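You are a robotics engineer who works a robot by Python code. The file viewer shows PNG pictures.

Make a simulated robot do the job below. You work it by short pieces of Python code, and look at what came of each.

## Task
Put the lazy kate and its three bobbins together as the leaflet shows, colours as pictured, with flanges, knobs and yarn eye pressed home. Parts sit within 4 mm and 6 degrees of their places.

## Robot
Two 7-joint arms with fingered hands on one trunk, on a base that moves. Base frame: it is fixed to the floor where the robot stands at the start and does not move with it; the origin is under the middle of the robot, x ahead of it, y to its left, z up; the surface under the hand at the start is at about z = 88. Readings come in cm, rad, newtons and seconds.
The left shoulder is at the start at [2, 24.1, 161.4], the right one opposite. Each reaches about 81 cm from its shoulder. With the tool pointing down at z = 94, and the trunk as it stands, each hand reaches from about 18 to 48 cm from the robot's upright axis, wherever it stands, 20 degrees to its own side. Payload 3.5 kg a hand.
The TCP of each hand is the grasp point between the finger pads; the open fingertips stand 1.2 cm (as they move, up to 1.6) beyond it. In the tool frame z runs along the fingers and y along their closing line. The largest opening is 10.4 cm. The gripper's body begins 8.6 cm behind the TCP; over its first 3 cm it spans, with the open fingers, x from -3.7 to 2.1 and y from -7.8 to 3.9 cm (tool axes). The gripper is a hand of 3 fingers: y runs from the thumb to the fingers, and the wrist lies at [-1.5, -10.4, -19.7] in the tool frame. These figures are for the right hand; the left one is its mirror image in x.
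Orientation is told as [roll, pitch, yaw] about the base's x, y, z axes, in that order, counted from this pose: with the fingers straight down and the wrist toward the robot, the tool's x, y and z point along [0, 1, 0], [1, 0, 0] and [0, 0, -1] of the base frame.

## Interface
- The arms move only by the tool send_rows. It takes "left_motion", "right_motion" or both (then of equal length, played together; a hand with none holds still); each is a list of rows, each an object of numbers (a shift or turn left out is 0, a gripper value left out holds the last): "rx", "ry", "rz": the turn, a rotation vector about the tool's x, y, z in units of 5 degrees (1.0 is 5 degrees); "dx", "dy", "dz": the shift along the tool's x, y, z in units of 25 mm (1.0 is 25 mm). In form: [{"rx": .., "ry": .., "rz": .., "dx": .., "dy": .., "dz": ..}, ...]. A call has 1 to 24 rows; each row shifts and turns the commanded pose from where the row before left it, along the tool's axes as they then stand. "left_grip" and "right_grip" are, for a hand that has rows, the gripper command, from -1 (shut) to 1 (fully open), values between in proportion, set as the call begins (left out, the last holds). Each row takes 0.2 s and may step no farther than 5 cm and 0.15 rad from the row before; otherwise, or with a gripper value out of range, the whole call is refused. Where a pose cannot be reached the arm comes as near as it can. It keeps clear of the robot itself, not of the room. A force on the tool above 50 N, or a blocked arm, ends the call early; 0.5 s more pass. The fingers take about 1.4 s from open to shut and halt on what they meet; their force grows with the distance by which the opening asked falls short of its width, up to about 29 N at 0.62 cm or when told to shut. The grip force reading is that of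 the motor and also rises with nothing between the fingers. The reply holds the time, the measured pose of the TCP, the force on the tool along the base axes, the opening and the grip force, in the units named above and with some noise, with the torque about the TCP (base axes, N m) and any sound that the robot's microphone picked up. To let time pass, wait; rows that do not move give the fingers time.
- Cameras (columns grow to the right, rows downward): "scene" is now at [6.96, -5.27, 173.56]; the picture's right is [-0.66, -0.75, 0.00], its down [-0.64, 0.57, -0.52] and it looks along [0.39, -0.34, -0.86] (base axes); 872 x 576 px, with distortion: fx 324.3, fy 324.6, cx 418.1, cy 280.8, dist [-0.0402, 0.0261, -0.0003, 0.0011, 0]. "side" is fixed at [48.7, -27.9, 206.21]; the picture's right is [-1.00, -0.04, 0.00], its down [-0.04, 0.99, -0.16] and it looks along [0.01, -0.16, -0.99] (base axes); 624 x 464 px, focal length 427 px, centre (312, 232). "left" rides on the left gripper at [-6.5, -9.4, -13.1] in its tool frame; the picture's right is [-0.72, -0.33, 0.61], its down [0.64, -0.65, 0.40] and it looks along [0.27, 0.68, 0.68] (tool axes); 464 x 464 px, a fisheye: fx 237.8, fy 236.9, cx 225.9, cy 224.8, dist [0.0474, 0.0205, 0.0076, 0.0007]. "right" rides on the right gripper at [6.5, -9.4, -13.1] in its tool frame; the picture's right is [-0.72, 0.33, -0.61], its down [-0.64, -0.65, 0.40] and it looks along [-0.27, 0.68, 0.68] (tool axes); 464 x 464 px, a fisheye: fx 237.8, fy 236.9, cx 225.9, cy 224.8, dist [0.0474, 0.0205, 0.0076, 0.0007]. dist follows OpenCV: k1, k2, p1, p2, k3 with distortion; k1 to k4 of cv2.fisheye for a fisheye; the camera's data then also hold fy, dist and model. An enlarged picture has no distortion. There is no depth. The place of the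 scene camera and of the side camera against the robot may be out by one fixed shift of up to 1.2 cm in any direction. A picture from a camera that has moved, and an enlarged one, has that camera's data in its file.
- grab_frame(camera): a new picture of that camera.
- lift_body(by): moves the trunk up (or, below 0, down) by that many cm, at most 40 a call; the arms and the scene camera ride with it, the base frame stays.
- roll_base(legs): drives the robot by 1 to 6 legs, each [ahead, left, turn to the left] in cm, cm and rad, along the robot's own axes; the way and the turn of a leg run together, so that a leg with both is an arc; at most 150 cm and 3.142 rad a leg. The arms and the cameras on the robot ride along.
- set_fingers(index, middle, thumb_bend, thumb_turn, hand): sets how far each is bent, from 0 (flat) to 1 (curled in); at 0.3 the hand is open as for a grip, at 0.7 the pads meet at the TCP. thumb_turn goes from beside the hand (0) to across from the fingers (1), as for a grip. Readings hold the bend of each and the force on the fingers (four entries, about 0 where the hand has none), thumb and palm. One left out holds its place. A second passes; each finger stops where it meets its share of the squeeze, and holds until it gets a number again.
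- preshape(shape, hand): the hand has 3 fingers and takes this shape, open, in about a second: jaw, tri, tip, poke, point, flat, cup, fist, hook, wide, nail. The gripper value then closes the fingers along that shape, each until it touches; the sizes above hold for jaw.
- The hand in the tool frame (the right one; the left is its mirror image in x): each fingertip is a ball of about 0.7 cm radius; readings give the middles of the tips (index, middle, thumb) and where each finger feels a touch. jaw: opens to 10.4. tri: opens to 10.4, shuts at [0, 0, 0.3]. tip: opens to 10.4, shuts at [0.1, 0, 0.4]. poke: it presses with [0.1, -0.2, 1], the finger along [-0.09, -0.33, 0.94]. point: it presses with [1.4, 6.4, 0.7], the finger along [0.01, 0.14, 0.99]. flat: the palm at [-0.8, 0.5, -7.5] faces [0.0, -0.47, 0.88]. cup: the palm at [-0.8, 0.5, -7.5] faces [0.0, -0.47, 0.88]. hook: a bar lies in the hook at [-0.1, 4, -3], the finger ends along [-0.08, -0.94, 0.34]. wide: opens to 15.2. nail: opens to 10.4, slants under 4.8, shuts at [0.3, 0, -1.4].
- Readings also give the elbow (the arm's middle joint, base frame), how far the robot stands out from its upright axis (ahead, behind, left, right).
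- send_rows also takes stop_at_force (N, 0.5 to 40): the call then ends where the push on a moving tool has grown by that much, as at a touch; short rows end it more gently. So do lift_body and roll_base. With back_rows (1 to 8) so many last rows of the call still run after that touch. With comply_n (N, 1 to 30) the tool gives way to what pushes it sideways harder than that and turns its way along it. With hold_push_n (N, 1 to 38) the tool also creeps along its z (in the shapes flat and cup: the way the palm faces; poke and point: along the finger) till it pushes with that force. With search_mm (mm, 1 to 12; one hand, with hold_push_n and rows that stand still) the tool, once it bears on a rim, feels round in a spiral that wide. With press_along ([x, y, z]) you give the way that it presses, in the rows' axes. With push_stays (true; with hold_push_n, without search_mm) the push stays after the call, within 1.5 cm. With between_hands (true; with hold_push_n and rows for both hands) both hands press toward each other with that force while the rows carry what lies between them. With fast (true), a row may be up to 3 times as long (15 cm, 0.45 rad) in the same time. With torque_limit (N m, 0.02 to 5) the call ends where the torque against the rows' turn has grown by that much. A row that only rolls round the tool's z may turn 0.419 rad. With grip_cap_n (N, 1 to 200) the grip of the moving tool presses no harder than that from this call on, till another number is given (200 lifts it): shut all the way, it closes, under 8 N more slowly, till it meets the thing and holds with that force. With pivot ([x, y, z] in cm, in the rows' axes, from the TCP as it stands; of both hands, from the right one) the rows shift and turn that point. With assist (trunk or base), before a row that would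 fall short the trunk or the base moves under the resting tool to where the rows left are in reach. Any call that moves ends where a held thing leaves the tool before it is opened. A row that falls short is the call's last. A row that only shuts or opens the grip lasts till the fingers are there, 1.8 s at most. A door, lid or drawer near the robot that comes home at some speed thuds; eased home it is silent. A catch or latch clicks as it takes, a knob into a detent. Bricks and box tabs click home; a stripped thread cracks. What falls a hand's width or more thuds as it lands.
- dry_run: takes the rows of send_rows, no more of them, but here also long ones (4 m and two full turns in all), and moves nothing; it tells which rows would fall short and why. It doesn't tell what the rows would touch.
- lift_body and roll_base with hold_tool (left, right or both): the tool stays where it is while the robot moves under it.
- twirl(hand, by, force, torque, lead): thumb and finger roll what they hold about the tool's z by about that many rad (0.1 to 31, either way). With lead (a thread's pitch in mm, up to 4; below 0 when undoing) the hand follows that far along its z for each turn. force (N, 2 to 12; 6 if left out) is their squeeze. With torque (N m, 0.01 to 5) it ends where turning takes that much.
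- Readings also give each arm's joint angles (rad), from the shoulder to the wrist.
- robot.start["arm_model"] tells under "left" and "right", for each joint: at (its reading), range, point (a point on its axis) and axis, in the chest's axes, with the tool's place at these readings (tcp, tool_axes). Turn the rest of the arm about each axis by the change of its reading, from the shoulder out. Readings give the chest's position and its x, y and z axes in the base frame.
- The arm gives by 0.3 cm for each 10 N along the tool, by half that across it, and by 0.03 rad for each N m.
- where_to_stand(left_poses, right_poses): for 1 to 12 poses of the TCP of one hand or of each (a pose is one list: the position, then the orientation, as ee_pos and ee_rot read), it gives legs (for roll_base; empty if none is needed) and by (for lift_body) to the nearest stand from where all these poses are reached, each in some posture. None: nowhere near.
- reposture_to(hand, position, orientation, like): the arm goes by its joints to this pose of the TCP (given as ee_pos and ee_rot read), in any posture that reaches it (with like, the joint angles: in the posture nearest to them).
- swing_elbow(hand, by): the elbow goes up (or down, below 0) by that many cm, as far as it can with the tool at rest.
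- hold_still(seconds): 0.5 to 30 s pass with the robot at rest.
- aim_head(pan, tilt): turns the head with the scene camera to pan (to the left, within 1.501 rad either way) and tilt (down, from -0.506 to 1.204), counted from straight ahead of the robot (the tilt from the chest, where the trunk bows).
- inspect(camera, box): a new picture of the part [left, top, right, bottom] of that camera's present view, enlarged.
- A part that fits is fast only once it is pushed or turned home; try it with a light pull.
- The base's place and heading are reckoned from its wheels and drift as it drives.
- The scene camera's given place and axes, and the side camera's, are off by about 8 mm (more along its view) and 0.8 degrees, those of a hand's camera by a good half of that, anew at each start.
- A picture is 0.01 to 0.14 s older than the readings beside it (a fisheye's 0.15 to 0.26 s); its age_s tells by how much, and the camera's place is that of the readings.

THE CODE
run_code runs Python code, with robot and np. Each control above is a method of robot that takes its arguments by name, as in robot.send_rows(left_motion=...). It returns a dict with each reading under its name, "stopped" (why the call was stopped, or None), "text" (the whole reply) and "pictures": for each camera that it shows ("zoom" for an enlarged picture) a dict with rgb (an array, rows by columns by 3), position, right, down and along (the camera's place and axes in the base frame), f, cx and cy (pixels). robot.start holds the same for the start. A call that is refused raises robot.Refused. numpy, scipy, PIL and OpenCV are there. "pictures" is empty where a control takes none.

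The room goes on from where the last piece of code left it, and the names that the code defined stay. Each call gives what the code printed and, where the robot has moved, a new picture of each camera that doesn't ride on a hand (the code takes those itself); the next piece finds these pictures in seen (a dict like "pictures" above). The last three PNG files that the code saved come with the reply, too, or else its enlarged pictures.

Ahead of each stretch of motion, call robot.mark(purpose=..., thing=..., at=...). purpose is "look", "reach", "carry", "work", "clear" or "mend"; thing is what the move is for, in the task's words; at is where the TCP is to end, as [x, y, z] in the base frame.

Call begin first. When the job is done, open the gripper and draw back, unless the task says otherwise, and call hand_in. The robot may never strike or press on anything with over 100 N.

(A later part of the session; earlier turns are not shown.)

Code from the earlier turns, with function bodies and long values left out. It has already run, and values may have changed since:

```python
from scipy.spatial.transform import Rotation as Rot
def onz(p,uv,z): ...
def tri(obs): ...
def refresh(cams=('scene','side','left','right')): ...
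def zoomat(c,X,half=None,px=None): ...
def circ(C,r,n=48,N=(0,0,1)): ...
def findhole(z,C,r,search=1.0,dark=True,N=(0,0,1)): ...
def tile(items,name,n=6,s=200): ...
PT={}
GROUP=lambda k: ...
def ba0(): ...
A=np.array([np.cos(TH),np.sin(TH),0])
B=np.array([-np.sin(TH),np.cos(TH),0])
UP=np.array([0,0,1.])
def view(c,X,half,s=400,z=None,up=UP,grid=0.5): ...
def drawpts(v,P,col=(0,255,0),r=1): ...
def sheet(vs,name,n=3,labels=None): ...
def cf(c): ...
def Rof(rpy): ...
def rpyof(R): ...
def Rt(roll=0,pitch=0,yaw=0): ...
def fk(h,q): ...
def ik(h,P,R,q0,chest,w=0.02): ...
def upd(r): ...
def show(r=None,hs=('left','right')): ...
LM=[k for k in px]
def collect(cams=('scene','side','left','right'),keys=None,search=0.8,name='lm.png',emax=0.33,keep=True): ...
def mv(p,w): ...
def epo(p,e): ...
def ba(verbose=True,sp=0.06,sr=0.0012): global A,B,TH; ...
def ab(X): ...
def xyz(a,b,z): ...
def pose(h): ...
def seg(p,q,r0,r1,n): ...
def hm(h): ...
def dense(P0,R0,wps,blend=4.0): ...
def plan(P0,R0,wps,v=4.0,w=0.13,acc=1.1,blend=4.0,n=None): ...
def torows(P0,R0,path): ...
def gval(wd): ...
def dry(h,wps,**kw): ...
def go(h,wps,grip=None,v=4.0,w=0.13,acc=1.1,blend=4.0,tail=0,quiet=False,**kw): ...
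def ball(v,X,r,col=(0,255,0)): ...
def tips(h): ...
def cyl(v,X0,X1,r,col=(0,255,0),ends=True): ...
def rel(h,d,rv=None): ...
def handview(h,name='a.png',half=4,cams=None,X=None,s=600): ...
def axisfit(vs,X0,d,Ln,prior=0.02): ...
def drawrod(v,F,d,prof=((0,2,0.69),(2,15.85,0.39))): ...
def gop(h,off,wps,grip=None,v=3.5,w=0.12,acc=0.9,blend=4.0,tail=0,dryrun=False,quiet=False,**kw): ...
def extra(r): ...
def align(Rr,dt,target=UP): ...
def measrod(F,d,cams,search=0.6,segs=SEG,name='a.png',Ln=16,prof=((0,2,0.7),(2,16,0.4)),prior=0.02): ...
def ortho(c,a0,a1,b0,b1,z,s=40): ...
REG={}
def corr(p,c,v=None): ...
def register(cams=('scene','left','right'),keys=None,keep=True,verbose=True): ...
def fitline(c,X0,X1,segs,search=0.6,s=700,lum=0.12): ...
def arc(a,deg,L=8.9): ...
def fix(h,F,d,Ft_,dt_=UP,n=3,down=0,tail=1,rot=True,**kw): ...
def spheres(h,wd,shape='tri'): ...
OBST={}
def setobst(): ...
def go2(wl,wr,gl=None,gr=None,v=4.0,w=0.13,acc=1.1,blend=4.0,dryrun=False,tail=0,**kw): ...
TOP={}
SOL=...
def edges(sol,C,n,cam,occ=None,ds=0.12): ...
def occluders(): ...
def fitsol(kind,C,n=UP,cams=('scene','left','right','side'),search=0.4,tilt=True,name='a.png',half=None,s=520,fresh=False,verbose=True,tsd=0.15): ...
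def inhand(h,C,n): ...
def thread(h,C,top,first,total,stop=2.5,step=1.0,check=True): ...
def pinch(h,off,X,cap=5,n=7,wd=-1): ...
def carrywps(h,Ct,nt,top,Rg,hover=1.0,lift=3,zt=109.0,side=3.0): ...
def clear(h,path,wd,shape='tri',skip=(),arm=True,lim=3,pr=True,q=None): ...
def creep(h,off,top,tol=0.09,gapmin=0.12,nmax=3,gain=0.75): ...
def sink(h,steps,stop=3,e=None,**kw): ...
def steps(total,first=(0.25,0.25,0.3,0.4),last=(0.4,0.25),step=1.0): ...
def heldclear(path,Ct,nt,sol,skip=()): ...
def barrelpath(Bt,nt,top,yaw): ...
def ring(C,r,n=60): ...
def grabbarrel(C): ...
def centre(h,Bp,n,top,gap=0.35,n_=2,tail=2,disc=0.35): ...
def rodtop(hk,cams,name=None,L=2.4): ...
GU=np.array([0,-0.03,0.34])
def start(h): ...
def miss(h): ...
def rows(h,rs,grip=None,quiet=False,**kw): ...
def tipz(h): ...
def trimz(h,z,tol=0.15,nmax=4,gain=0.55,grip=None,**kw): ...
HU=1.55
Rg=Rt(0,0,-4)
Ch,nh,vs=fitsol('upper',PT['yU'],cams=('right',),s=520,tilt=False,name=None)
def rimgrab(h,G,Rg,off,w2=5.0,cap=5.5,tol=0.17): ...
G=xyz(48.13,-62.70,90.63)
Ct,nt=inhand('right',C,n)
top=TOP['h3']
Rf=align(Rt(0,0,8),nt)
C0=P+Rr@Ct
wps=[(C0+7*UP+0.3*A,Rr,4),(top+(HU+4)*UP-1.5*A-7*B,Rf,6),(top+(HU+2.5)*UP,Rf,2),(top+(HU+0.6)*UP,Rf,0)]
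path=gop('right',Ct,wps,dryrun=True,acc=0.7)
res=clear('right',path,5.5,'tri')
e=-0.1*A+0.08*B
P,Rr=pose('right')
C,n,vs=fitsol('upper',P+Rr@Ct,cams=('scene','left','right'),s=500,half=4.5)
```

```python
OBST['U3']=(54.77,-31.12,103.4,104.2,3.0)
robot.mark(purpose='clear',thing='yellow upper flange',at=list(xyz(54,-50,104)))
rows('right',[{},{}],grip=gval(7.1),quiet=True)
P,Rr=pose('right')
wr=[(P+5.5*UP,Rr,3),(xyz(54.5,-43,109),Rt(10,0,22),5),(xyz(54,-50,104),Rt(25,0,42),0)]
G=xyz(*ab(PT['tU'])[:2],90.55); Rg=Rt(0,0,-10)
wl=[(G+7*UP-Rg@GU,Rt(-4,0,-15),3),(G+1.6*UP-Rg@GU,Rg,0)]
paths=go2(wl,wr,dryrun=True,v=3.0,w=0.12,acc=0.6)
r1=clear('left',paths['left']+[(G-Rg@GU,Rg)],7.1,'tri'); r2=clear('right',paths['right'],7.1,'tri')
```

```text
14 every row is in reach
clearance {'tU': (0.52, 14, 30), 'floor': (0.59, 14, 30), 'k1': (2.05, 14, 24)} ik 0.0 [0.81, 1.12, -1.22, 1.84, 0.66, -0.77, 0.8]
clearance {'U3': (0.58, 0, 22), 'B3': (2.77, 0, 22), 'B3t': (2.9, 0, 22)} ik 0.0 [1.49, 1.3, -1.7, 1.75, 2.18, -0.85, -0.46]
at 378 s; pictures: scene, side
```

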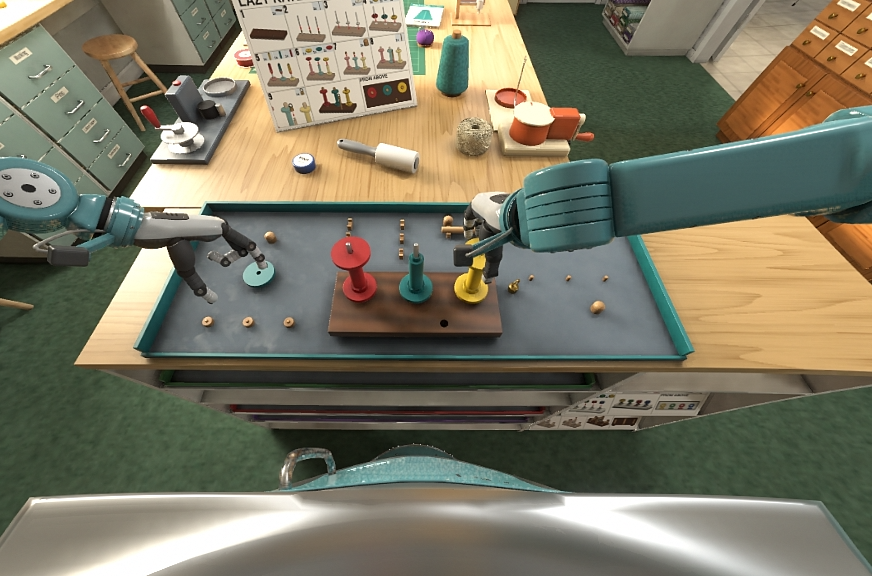

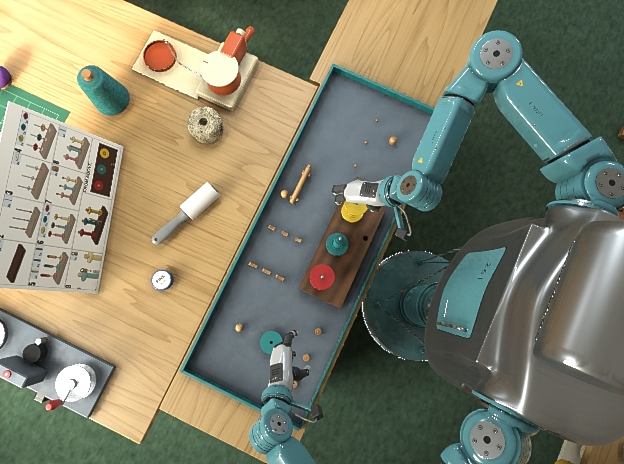

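```python
robot.mark(purpose='reach',thing='teal upper flange',at=list(G))
r=upd(robot.preshape(shape='tri',hand='left')); extra(r)
go2(wl,wr,gl=gval(7.1),v=3.0,w=0.12,acc=0.6,tail=2)
register(('scene','left','right')); LM.remove('tU')
C,n,vs=fitsol('upper',PT['tU'],cams=('scene','left','side'),s=500,half=6,tilt=False)
REG.pop('left',None)
Ch,nh,vs=fitsol('upper',PT['tU'],cams=('left',),s=520,tilt=False,name=None)
print([ab(t) for t in tips('left')])
```

```text
left 14 rows; miss [-0.071  0.109 -0.274]
right 14 rows; miss [ 0.06  -0.106  0.016]
t 382.5 stopped: None
  left pos [59.543  9.857 92.216] rpy [  0.1   0.1 -10.1] F [-0.1, -0.6, -0.5] w 7.02 gf 0.1 q [0.845, 1.143, -1.227, 1.871, 0.689, -0.787, 0.798] elb [ 28.  29. 120.]
  right pos [ 54.06  -50.106 104.016] rpy [25.2 -0.1 41.9] F [0.7, 0.6, 0.0] w 7.17 gf 0.1 q [1.503, 1.297, -1.714, 1.751, 2.187, -0.848, -0.464] elb [ 27. -74. 129.]
reg ['scene:2 e0.000 s0.01', 'left:1 e0.000 s0.03', 'right:1 e0.001 s0.07']
upper C [59.582  9.751 90.787] tilt deg [0. 0.] score 0.246 [('scene', 241), ('left', 228), ('side', 164)]
upper C [59.603  9.791 90.769] tilt deg [0. 0.] score 0.287 [('left', 222)]
[array([63.485,  8.263, 91.811]), array([63.789, 10.088, 91.823]), array([55.278, 10.665, 91.921])]
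at 383 s; pictures: scene, side, a.png
```

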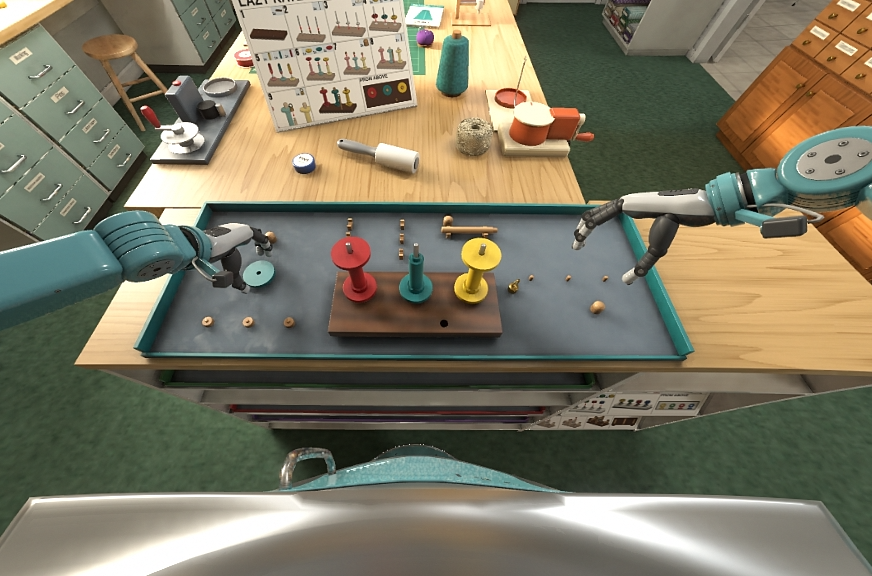

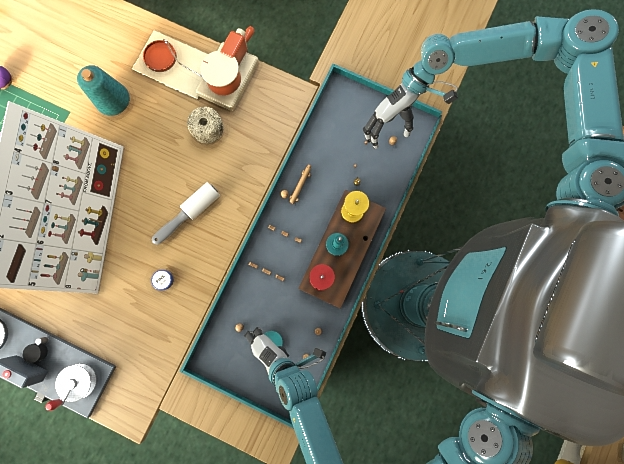

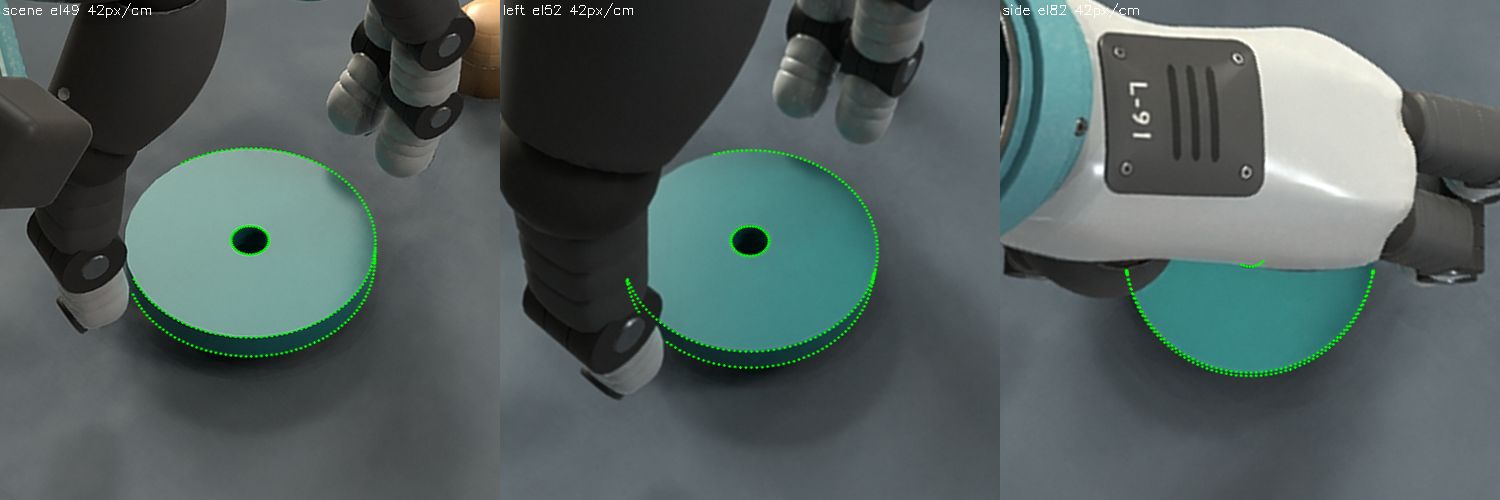

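```python
G=xyz(59.62,9.78,90.5)
ok=rimgrab('left',G,Rg,GU)
refresh(('scene','left')); REG.pop('left',None)
C,n,vs=fitsol('upper',Ch,cams=('left','scene'),s=480,half=4.6)
Ct,nt=inhand('left',C,n); print(Ct,nt)
OBST.pop('tU'); top=TOP['h2']; Rf=align(Rt(0,0,-20),nt)
P,Rr=pose('left'); C0=P+Rr@Ct
wps=[(C0+9*UP,Rr,5),(xyz(57,-5,111.8),Rf,7),(top+(HU+3)*UP+0.5*B,Rf,3),(top+(HU+0.6)*UP,Rf,0)]
path=gop('left',Ct,wps,dryrun=True,acc=0.7); res=clear('left',path,5.5,'tri'); heldclear(path,Ct,nt,SOL['upper'])
clear('left',path[-1:]+[(top-1.95*UP-Rf@Ct,Rf)],7.1,'tri')
```

```text
tips [59.643  9.869 90.339] want [59.62  9.78 90.5 ]
t 385.9 stopped: None
  left pos [59.733  9.818 90.696] rpy [  0.1  -0.1 -10.1] F [-0.1, 0.4, -0.2] w 5.26 gf 5.0 q [0.82, 1.122, -1.23, 1.838, 0.66, -0.759, 0.806] elb [ 28.  29. 120.]
   tips [[-0.77, 3.31, 0.4], [0.93, 3.31, 0.43], [-0.01, -3.53, 0.22]] ff [2.4, 2.6, 0.1, 0.0, 4.9, 0.1] tq [0.0, -0.01, 0.02]
[array([62.858,  8.481, 90.299]), array([63.155, 10.155, 90.271]), array([56.256, 10.426, 90.473])]
upper C [59.337  9.661 91.   ] tilt deg [ 0.6 -0.6] score 0.265 [('left', 191), ('scene', 215)]
[-0.223 -0.362 -0.304] [-0.008  0.013 -1.   ]
18 rows every row is in reach
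clearance {'floor': (1.11, 0, 30), 'rod2': (2.38, 17, 30), 'k1': (2.8, 0, 24)} ik 0.0 [1.27, 0.39, -1.3, 2.08, 0.71, -1.6, 1.18]
held {'rod2': (0.65, 17), 'floor': (0.94, 0)}
clearance {'B2': (2.15, 1, 30), 'B2t': (2.45, 1, 30), 'rod2': (2.68, 1, 9)} ik 0.0 [1.18, 0.4, -1.34, 2.06, 0.6, -1.54, 1.16]
at 386 s; pictures: scene, side, a.png
```

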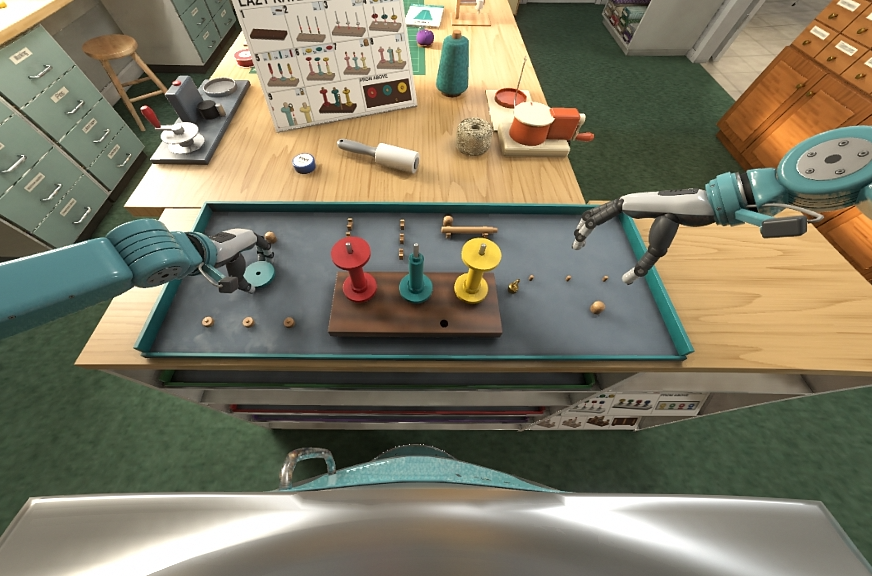

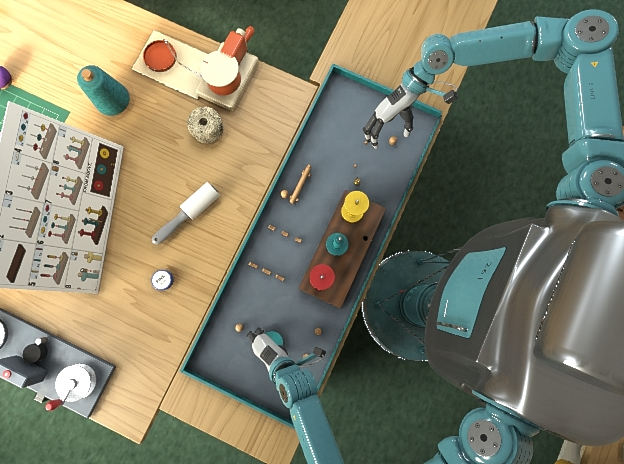

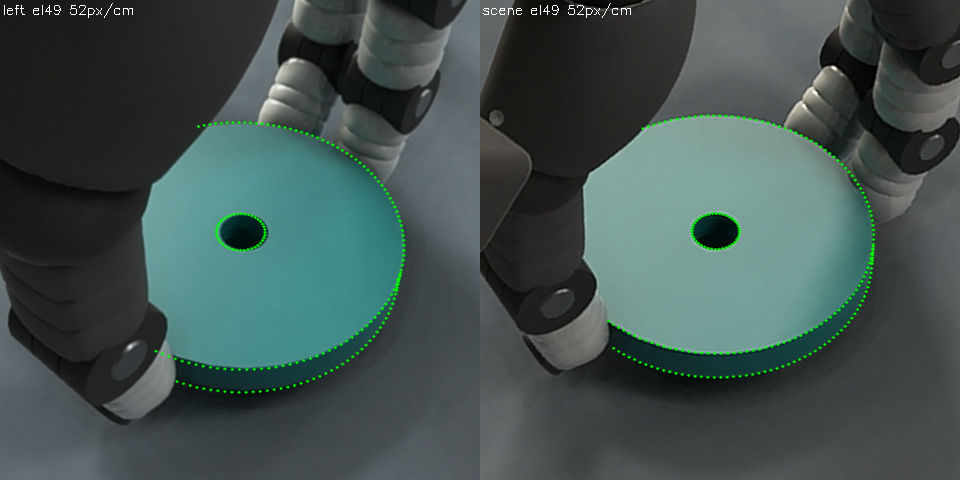

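```python
refresh(); REG.clear()
C,n,vs=fitsol('upper',Ch,cams=('left',),s=480,half=4.6,name=None); print(inhand('left',C,n))
C,n,vs=fitsol('upper',Ch,cams=('scene','side','right'),s=480,half=4.6); print(inhand('left',C,n))
```

```text
upper C [59.544  9.682 90.761] tilt deg [ 0.1 -0.7] score 0.302 [('left', 180)]
(array([-0.167, -0.162, -0.065]), array([-0.011,  0.004, -1.   ]))
upper C [59.455  9.779 90.792] tilt deg [ 0.  -0.7] score 0.182 [('scene', 214), ('side', 131), ('right', 252)]
(array([-0.087, -0.267, -0.096]), array([-0.01 ,  0.003, -1.   ]))
at 386 s; pictures: a.png
```

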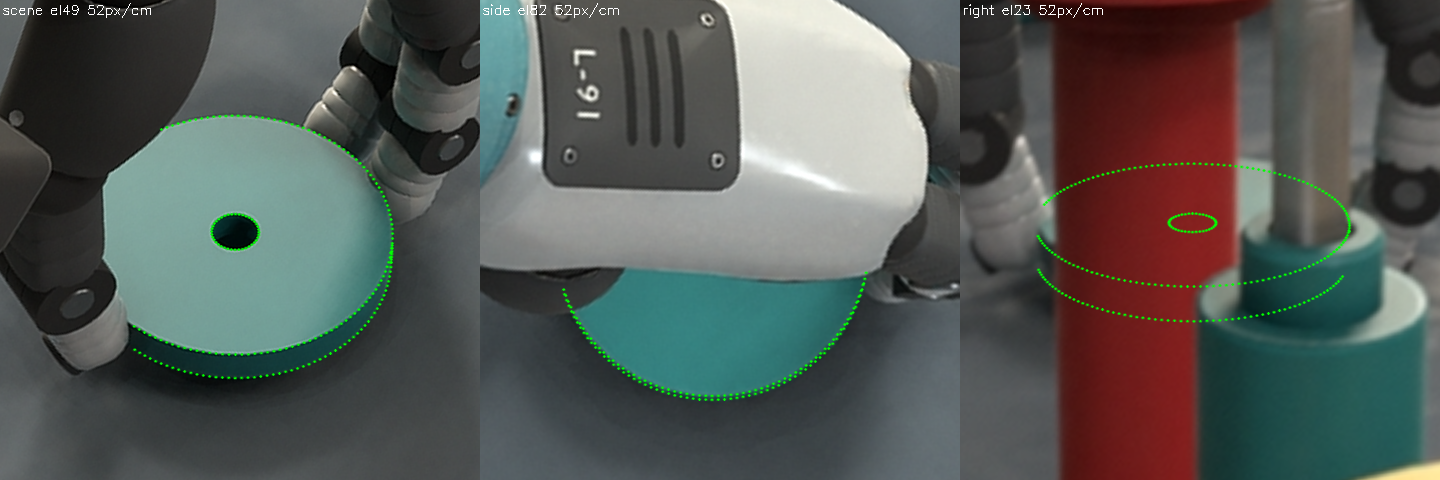

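```python
Ct=np.array([-0.1,-0.2,-0.08]); nt=np.array([-0.008,0.003,-1.0]); Rf=align(Rt(0,0,-20),nt)
wps=[(C0+9*UP,Rr,5),(xyz(57,-5,111.8),Rf,7),(top+(HU+3)*UP+0.5*B,Rf,3),(top+(HU+0.6)*UP,Rf,0)]
robot.mark(purpose='carry',thing='teal upper flange',at=list(xyz(54.8,-21.1,104.2)))
gop('left',Ct,wps,tail=3,acc=0.7)
register(('scene','left','right'))
P,Rr=pose('left')
C,n,vs=fitsol('upper',P+Rr@Ct,Rr@nt,cams=('scene','left','right','side'),s=500,half=4.5)
print('off bottom',ab(C-HU*n)-ab(top))
```

```text
21 rows; miss [-0.104 -0.08  -0.403] [ 0.38 -0.35  0.08]
t 390.2 stopped: None
  left pos [ 54.861 -21.184 107.806] rpy [  0.1  -0.2 -19.9] F [-0.1, 0.0, -0.3] w 5.26 gf 5.5 q [1.276, 0.377, -1.311, 2.082, 0.712, -1.613, 1.187] elb [ 44.  11. 121.]
   tips [[-0.77, 3.31, 0.4], [0.93, 3.31, 0.43], [-0.01, -3.53, 0.22]] ff [2.3, 2.5, 0.0, 0.0, 4.8, 0.0] touch [[-0.87, 2.81, 0.39], [0.85, 2.86, 0.42], [0.02, -2.87, 0.33]]
reg ['scene:1 e0.000 s0.00', 'left:1 e0.000 s0.03', 'right:1 e0.001 s0.08']
upper C [ 54.746 -21.164 107.895] tilt deg [-0.8 -1.7] score 0.245 [('scene', 32), ('left', 176), ('right', 240), ('side', 43)]
off bottom [0.024 0.01  0.206]
at 390 s; pictures: scene, side, a.png
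```

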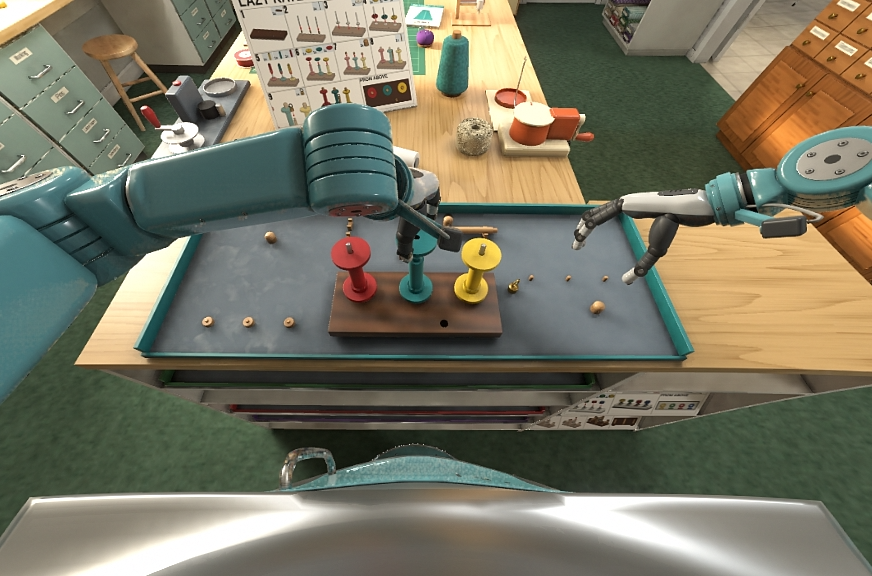

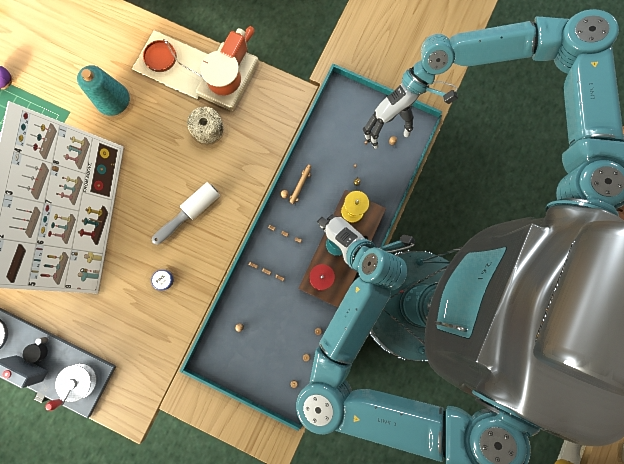

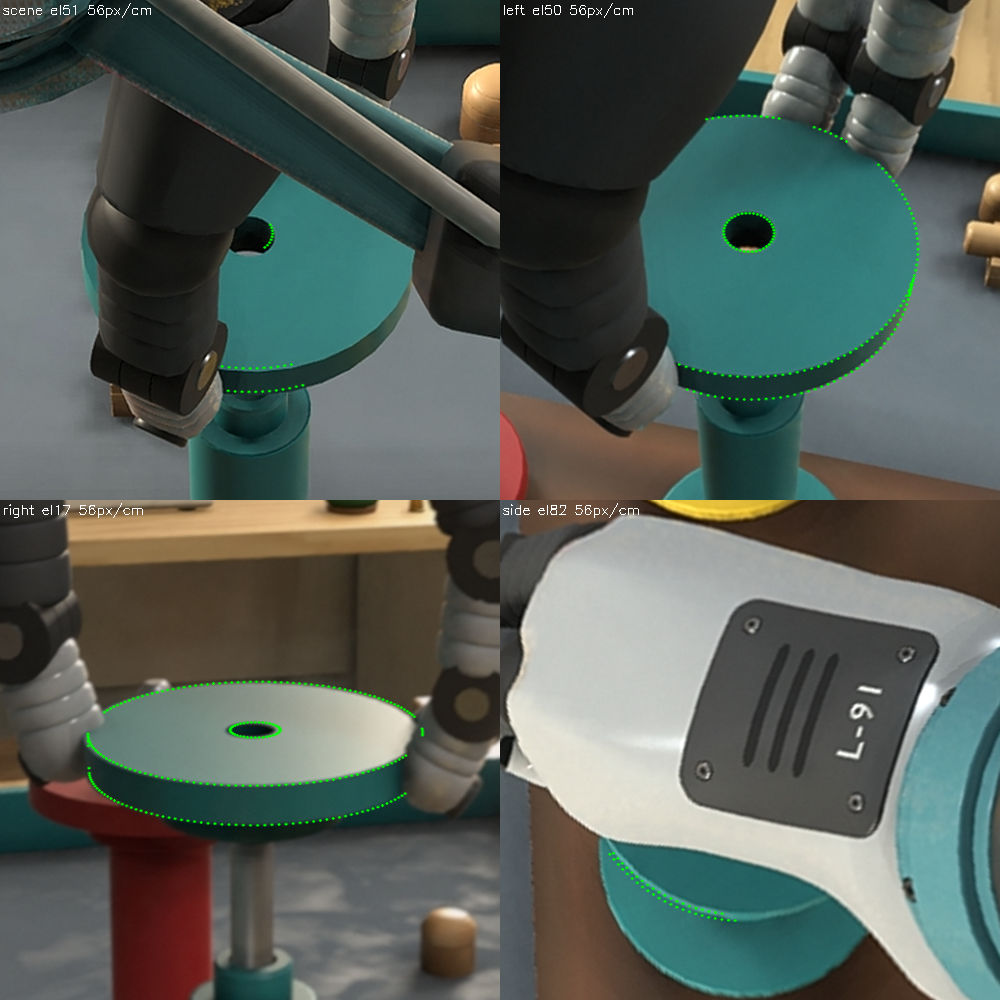

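```python
rv=np.cross(n,UP)
P0,R0=pose('left'); path=[]; z=0
for i,x in enumerate([0.2,0.3,0.3,0.3,0.4,0.5,0.5,0.4,0.3,0.3,0.25,0.25,0.25,0.25,0.2]):
    z+=x; path.append((P0-z*UP+0.03*B,Rot.from_rotvec(rv*min(1,(i+1)/3)*0.8).as_matrix()@R0))
r=rows('left',torows(P0,R0,path),stop_at_force=3.5)
register(('scene','left','right'))
P,Rr=pose('left')
C,n,vs=fitsol('upper',P+Rr@Ct,cams=('scene','left','right'),s=500,half=4.5)
```

```text
>> heard: snap | stopped in row 14 (left hand): the force on the tool changed by as much as was asked; the commanded pose now lies on the row's line, as far along as the tool got
t 393.4 stopped: stopped in row 14 (left hand): the force on the tool changed by as much as was asked; the commanded pose now lies on the row's line, as far along as the tool got
  left pos [ 54.886 -21.064 104.106] rpy [ -1.7  -0.2 -19.9] F [-0.2, -0.5, 0.8] w 5.25 gf 5.5 q [1.211, 0.41, -1.367, 2.065, 0.639, -1.513, 1.201] elb [ 43.  12. 119.]
   tips [[-0.85, 3.35, 0.36], [0.93, 3.31, 0.43], [-0.01, -3.53, 0.22]] ff [2.8, 2.8, 0.0, 0.0, 5.5, 0.0] tq [0.03, 0.04, 0.0]
reg ['scene:1 e0.000 s0.01', 'right:1 e0.001 s0.08']
upper C [ 54.741 -21.193 104.222] tilt deg [-0.1 -0.1] score 0.24 [('left', 184), ('right', 251)]
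at 393 s; pictures: scene, side, a.png
```

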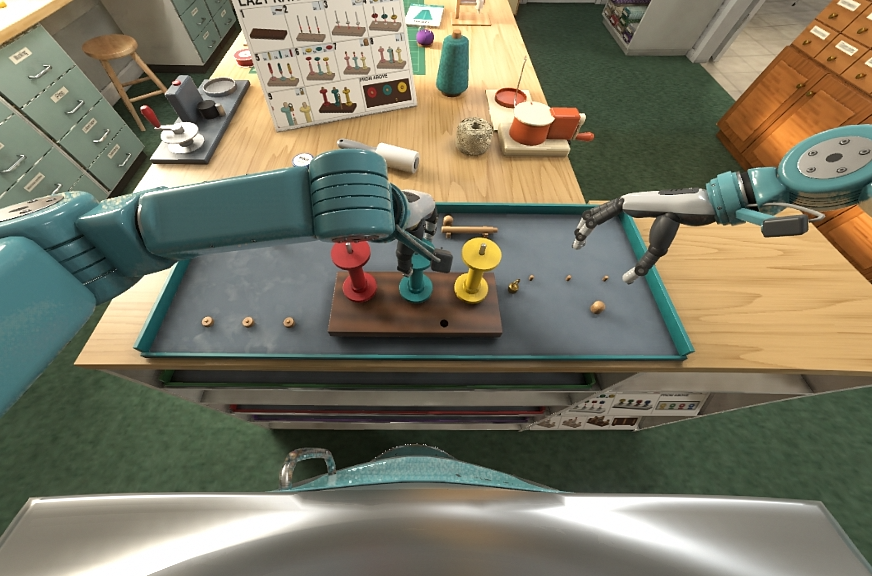

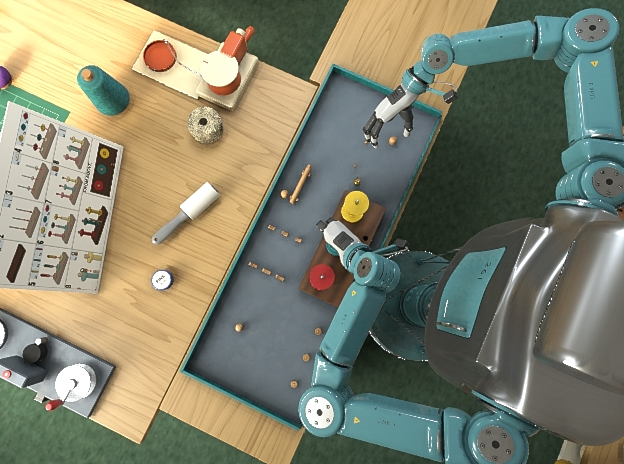

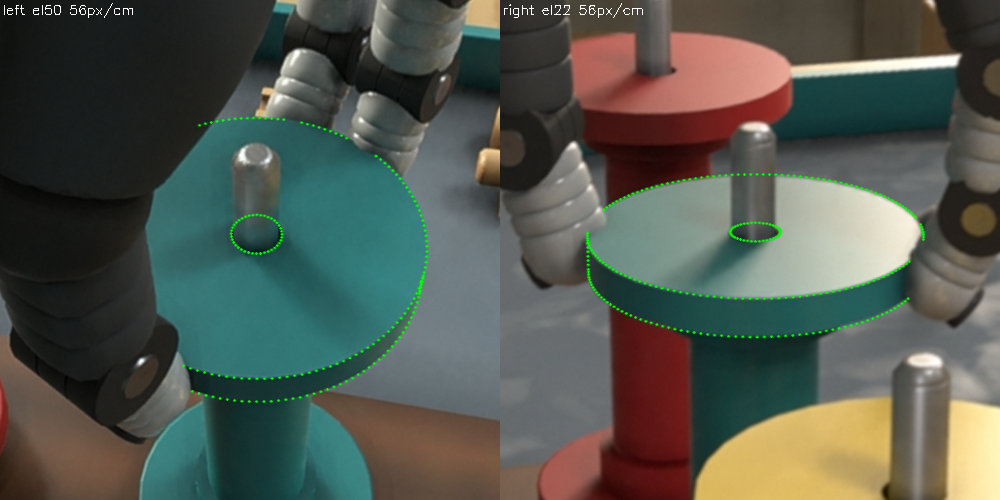

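```python
OBST['U2']=(54.77,-21.14,103.4,104.2,3.0)
GK=np.array([0,0.0,0.35]); HK=2.2
G=xyz(*ab(PT['k1'])[:2],90.38); Rg=Rt(0,0,0)
P,Rr=pose('left'); G0=P+Rr@GK
wps=[(xyz(54.8,-21.1,109.8),Rr,3),(xyz(61,-5,109.5),Rt(0,0,-10),7),(G+9*UP,Rg,5),(G+2.3*UP,Rg,0)]
path=gop('left',GK,wps,dryrun=True,acc=0.6); res=clear('left',path[:12],7.1,'tri'); res=clear('left',path[4:]+[(G-Rg@GK,Rg)],3.3,'tri'); print([ab(p[0]).round(1).tolist() for p in path])
```

```text
20 rows every row is in reach
clearance {'U2': (0.47, 0, 30), 'B2': (2.62, 0, 30), 'B2t': (2.76, 0, 30), 'rod1': (2.78, 6, 30)} ik 0.0 [1.19, 0.92, -1.18, 1.92, 0.84, -1.25, 0.89]
clearance {'floor': (0.43, 16, 30), 'k1': (0.65, 16, 30), 'rod1': (2.84, 2, 30)} ik 0.0 [0.98, 0.87, -1.25, 1.46, 0.72, -0.83, 0.8]
[[54.9, -21.1, 104.5], [54.9, -21.1, 105.4], [54.8, -21.1, 106.9], [55.0, -20.7, 108.9], [55.7, -18.7, 110.1], [56.9, -15.7, 110.0], [58.1, -12.5, 110.0], [59.3, -9.4, 109.8], [60.6, -6.4, 109.3], [61.9, -3.5, 108.3], [63.3, -0.7, 106.9], [64.6, 1.8, 105.2], [66.0, 4.3, 103.5], [67.4, 6.9, 101.8], [68.4, 8.9, 99.7], [68.9, 9.8, 97.4], [69.0, 9.9, 95.4], [69.0, 9.9, 94.1], [69.0, 9.9, 93.3], [69.0, 9.9, 93.0]]
at 393 s; pictures: scene, side
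```

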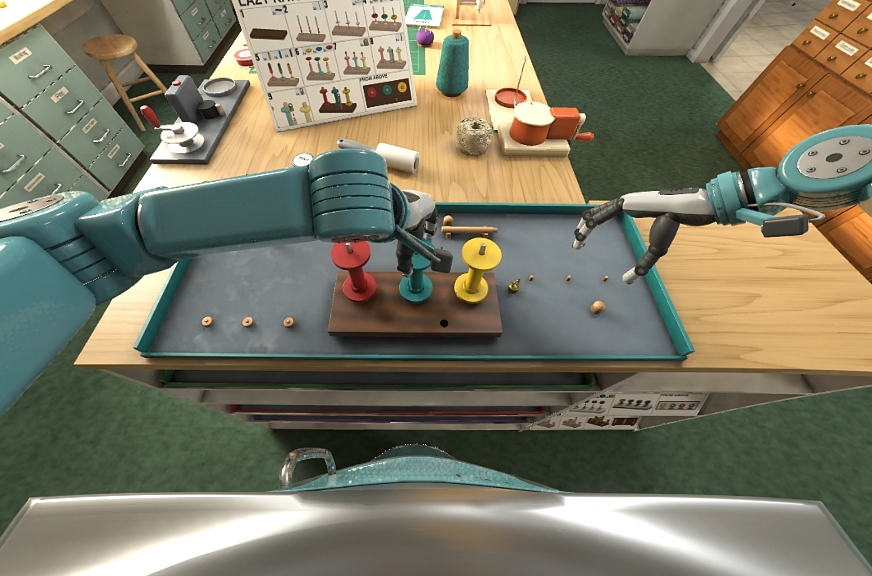

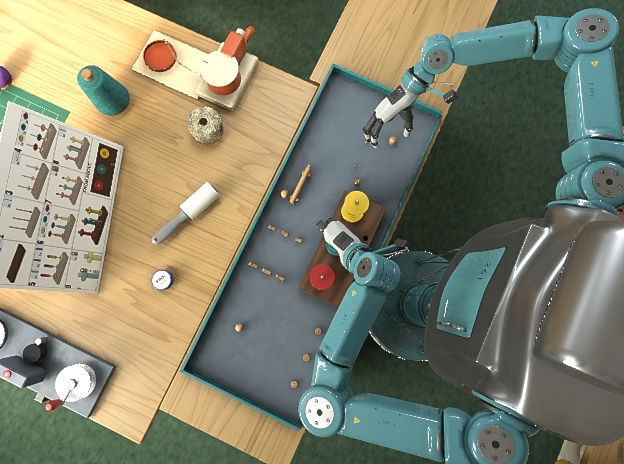

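```python
robot.mark(purpose='clear',thing='teal upper flange',at=list(pose('left')[0]+5*UP))
rows('left',[{},{}],grip=gval(7.1),quiet=True)
robot.mark(purpose='reach',thing='first knob',at=list(G))
gop('left',GK,wps,acc=0.6,tail=2)
refresh(); REG.clear()
C,n,vs=fitsol('knob',PT['k1'],cams=('scene','left','side','right'),s=400,tilt=False)
Ch,nh,vs=fitsol('knob',PT['k1'],cams=('left',),s=520,tilt=False,name=None,search=0.2)
for hk in ('h1','h2','h3'): fitsol('upper',TOP[hk]-1.94*UP,cams=('scene','side','right'),s=400,half=4,name=None)
for hk in ('h1','h2','h3'): rodtop(hk,('scene','right'),L=1.7)
```

```text
22 rows; miss [ 0.194 -0.146  0.006] [ 0.32 -0.14 -0.16]
t 399.5 stopped: None
  left pos [69.174  9.748 93.036] rpy [ 0.3  0.  -0.2] F [-0.7, 0.4, 0.5] w 7.01 gf 0.1 q [1.018, 0.887, -1.239, 1.508, 0.749, -0.885, 0.787] elb [ 35.  24. 119.]
   tips [[-0.94, 4.34, 0.35], [0.92, 4.26, 0.39], [0.03, -4.39, 0.32]] ff [0.0, 0.0, 0.1, 0.0, 0.1, 0.1] touch None
knob C [68.957  9.828 91.707] tilt deg [0. 0.] score 0.149 [('scene', 133), ('left', 176), ('side', 68), ('right', 165)]
knob C [68.992  9.844 91.651] tilt deg [0. 0.] score 0.214 [('left', 176)]
upper C [ 54.779 -11.124 104.231] tilt deg [0.1 1.4] score 0.228 [('scene', 291), ('side', 280), ('right', 292)]
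upper C [ 54.65  -21.165 104.307] tilt deg [-1.4 -0.5] score 0.207 [('scene', 290), ('side', 291), ('right', 291)]
upper C [ 54.714 -31.14  104.245] tilt deg [1.1 1.5] score 0.262 [('scene', 291), ('side', 291), ('right', 290)]
rod h1 shift [-0.003  0.015] {'scene': np.float64(-0.015), 'right': np.float64(-0.005)}
rod h2 shift [-0.035 -0.044] {'scene': np.float64(0.045), 'right': np.float64(-0.025)}
rod h3 shift [ 0.049 -0.022] {'scene': np.float64(0.005), 'right': np.float64(0.055)}
at 400 s; pictures: scene, side, a.png
```

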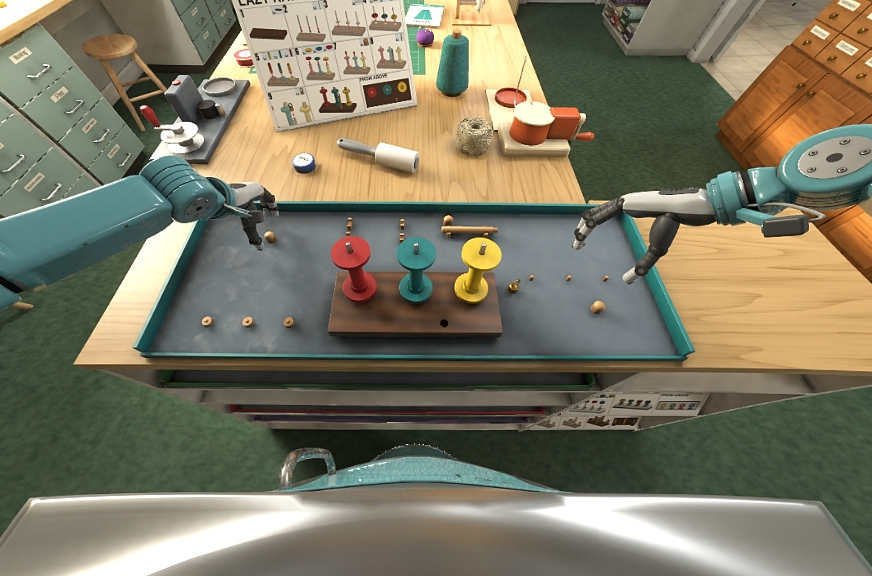

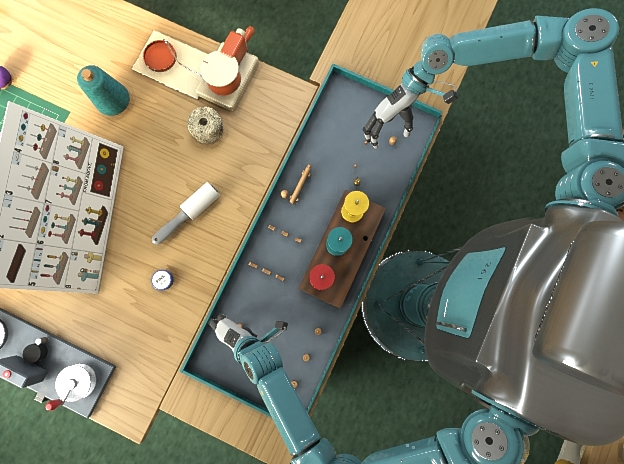

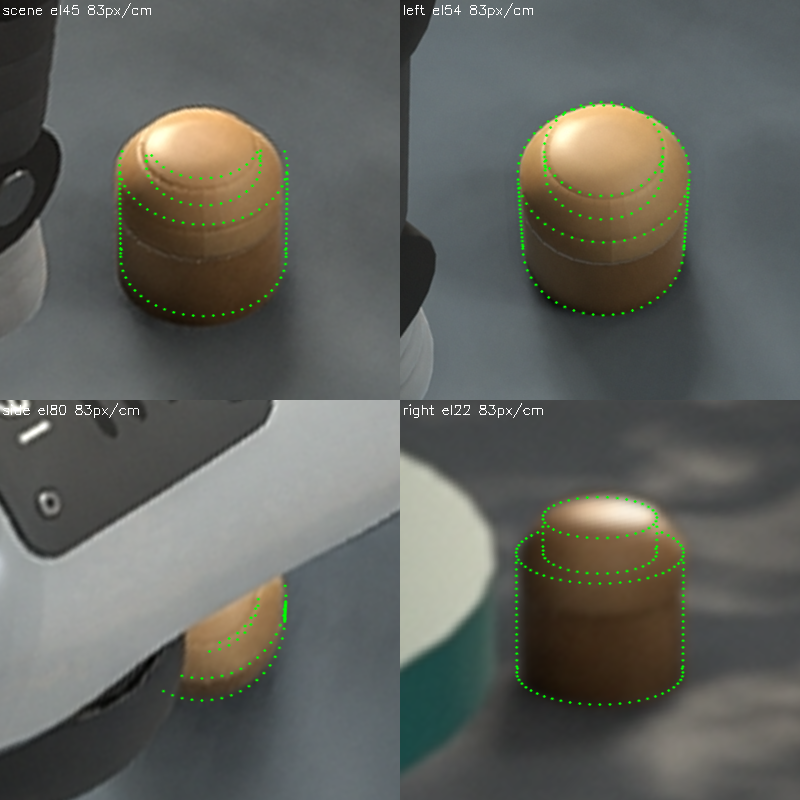

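```python
def knobgrab(h,G,Rg,off,wd=3.2,cap=6,w2=0.6,tol=0.25):
    gop(h,off,[(G-0.6*miss(h),Rg,0)],grip=gval(wd),tail=2,quiet=True,acc=0.4,stop_at_force=2.5)
    print('tips',tipz(h),'want',ab(G))
    if not trimz(h,ab(G)[2],tol): return False
    rows(h,[{}]*5,grip=gval(w2),grip_cap_n=cap); print([ab(t) for t in tips(h)]); return True
G=xyz(68.99,9.86,90.5)
ok=knobgrab('left',G,Rg,GK)
refresh()
C,n,vs=fitsol('knob',Ch,cams=('left','scene','right'),s=500,search=0.3)
Bt,nt=inhand('left',C-HK*n,n); print(Bt,nt)
```

```text
tips [68.959  9.812 90.421] want [68.99  9.86 90.5 ]
t 402.8 stopped: None
  left pos [69.042  9.855 90.746] rpy [ 0.3  0.  -0.2] F [0.3, -0.1, -0.2] w 1.59 gf 5.8 q [0.981, 0.864, -1.243, 1.463, 0.717, -0.836, 0.794] elb [ 35.  23. 118.]
   tips [[-0.83, 1.35, 0.41], [0.89, 1.46, 0.37], [-0.07, -1.42, 0.16]] ff [2.8, 2.4, 0.0, 0.0, 5.0, 0.0] tq [-0.03, 0.0, 0.01]
[array([70.39 ,  9.024, 90.332]), array([70.504, 10.743, 90.382]), array([67.622,  9.79 , 90.586])]
knob C [68.957  9.838 91.828] tilt deg [0.8 1.2] score 0.156 [('left', 129), ('right', 130)]
[-0.068 -0.117  1.117] [ 0.026  0.015 -1.   ]
at 403 s; pictures: scene, side, a.png
```

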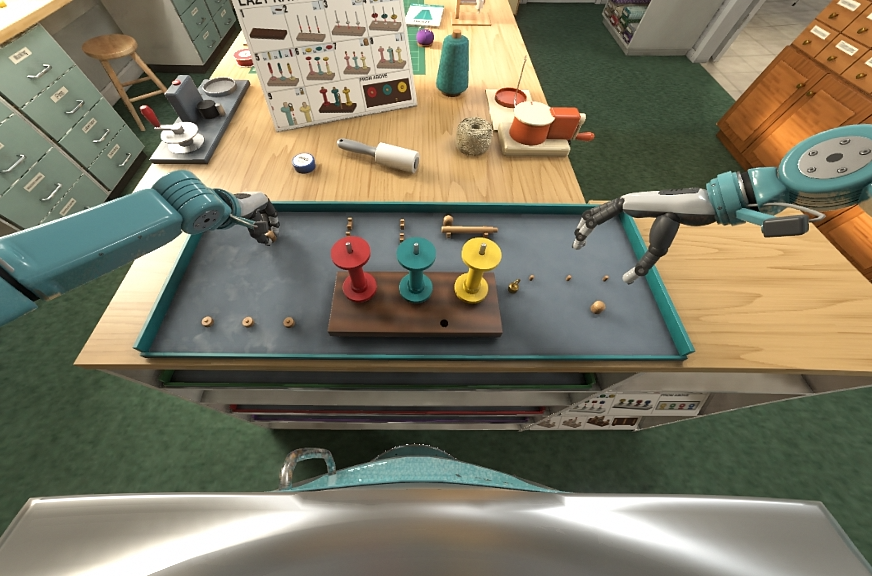

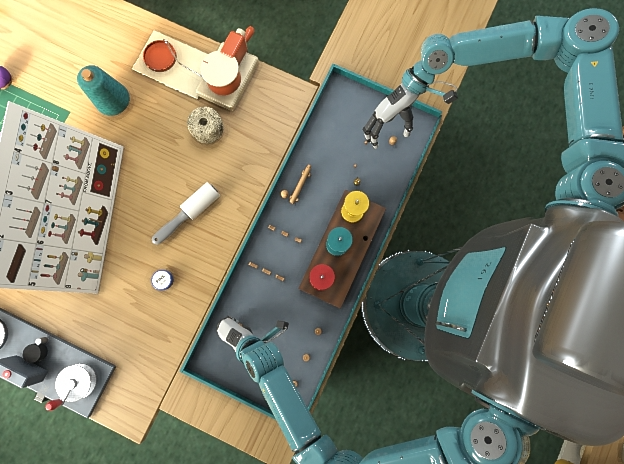

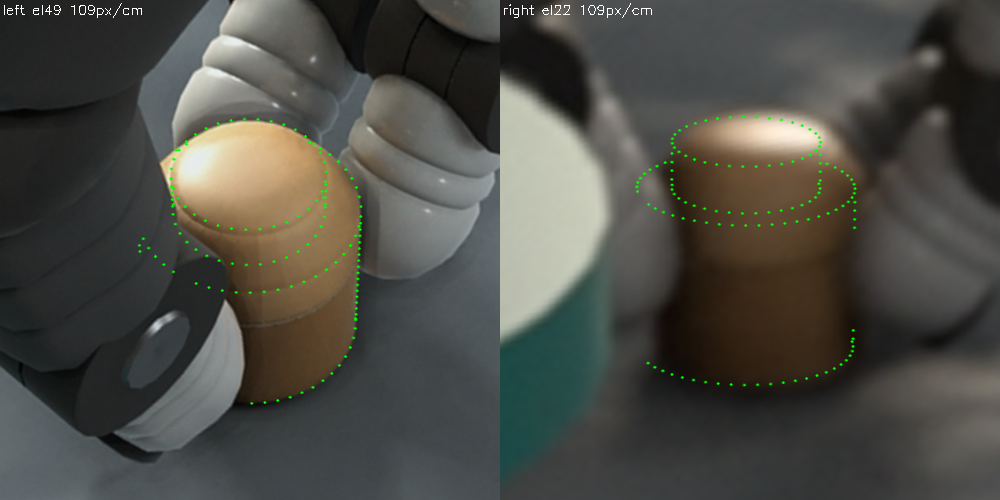

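```python
OBST.pop('k1'); top=TOP['h1']; nt=np.array([0,0,-1.0]); Bt=np.array([-0.03,-0.05,1.25]); Rf=Rt(0,0,-40)
P,Rr=pose('left'); B0=P+Rr@Bt
wps=[(B0+7*UP,Rr,4),(top+4*UP+3*A+5*B,Rf,6),(top+2.5*UP,Rf,2),(top+0.65*UP,Rf,0)]
path=gop('left',Bt,wps,dryrun=True,acc=0.7); res=clear('left',path,1.6,'tri'); heldclear(path,Bt+HK*nt,nt,SOL['knob'])
assert min(v[0] for k,v in res.items() if k not in('floor',))>0.9
robot.mark(purpose='carry',thing='first knob',at=list(xyz(54.8,-11.1,106.3)))
gop('left',Bt,wps,tail=3,acc=0.7)
refresh()
P,Rr=pose('left')
C,n,vs=fitsol('knob',P+Rr@(Bt+HK*nt),cams=('left','scene','right'),s=500,search=0.3,half=2.6)
print('off bottom',ab(C-HK*n)-ab(top))
sheet([view(c,top+0.6*UP,2.5,500) for c in ('left','scene','right')],'b.png',3)
```

```text
16 rows every row is in reach
clearance {'floor': (0.95, 0, 30), 'rod1': (1.17, 15, 30), 'U1': (2.74, 15, 30)} ik 0.0 [1.25, 0.81, -1.23, 2.2, 1.01, -1.24, 0.65]
held {'rod1': (0.64, 15), 'floor': (0.8, 0), 'U1': (2.59, 15)}
19 rows; miss [ 0.087 -0.221 -0.133] [-0.15  0.18 -0.32]
t 406.7 stopped: None
  left pos [ 54.892 -11.346 107.906] rpy [ -0.2  -0.1 -40.3] F [-0.5, 0.0, 0.6] w 1.41 gf 6.3 q [1.239, 0.808, -1.223, 2.187, 1.009, -1.237, 0.637] elb [ 38.  22. 123.]
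   tips [[-0.83, 1.35, 0.41], [0.89, 1.46, 0.37], [0.02, -1.41, 0.28]] ff [2.4, 2.3, 0.0, 0.1, 4.3, 0.1] touch [[-0.61, 0.83, 0.34], [0.6, 0.92, 0.37], [-0.01, -0.85, 0.25]]
knob C [ 54.993 -11.26  108.914] tilt deg [0.9 0.9] score 0.137 [('left', 115), ('scene', 130), ('right', 103)]
off bottom [ 0.212 -0.18   0.575]
at 407 s; pictures: scene, side, a.png, b.png
```

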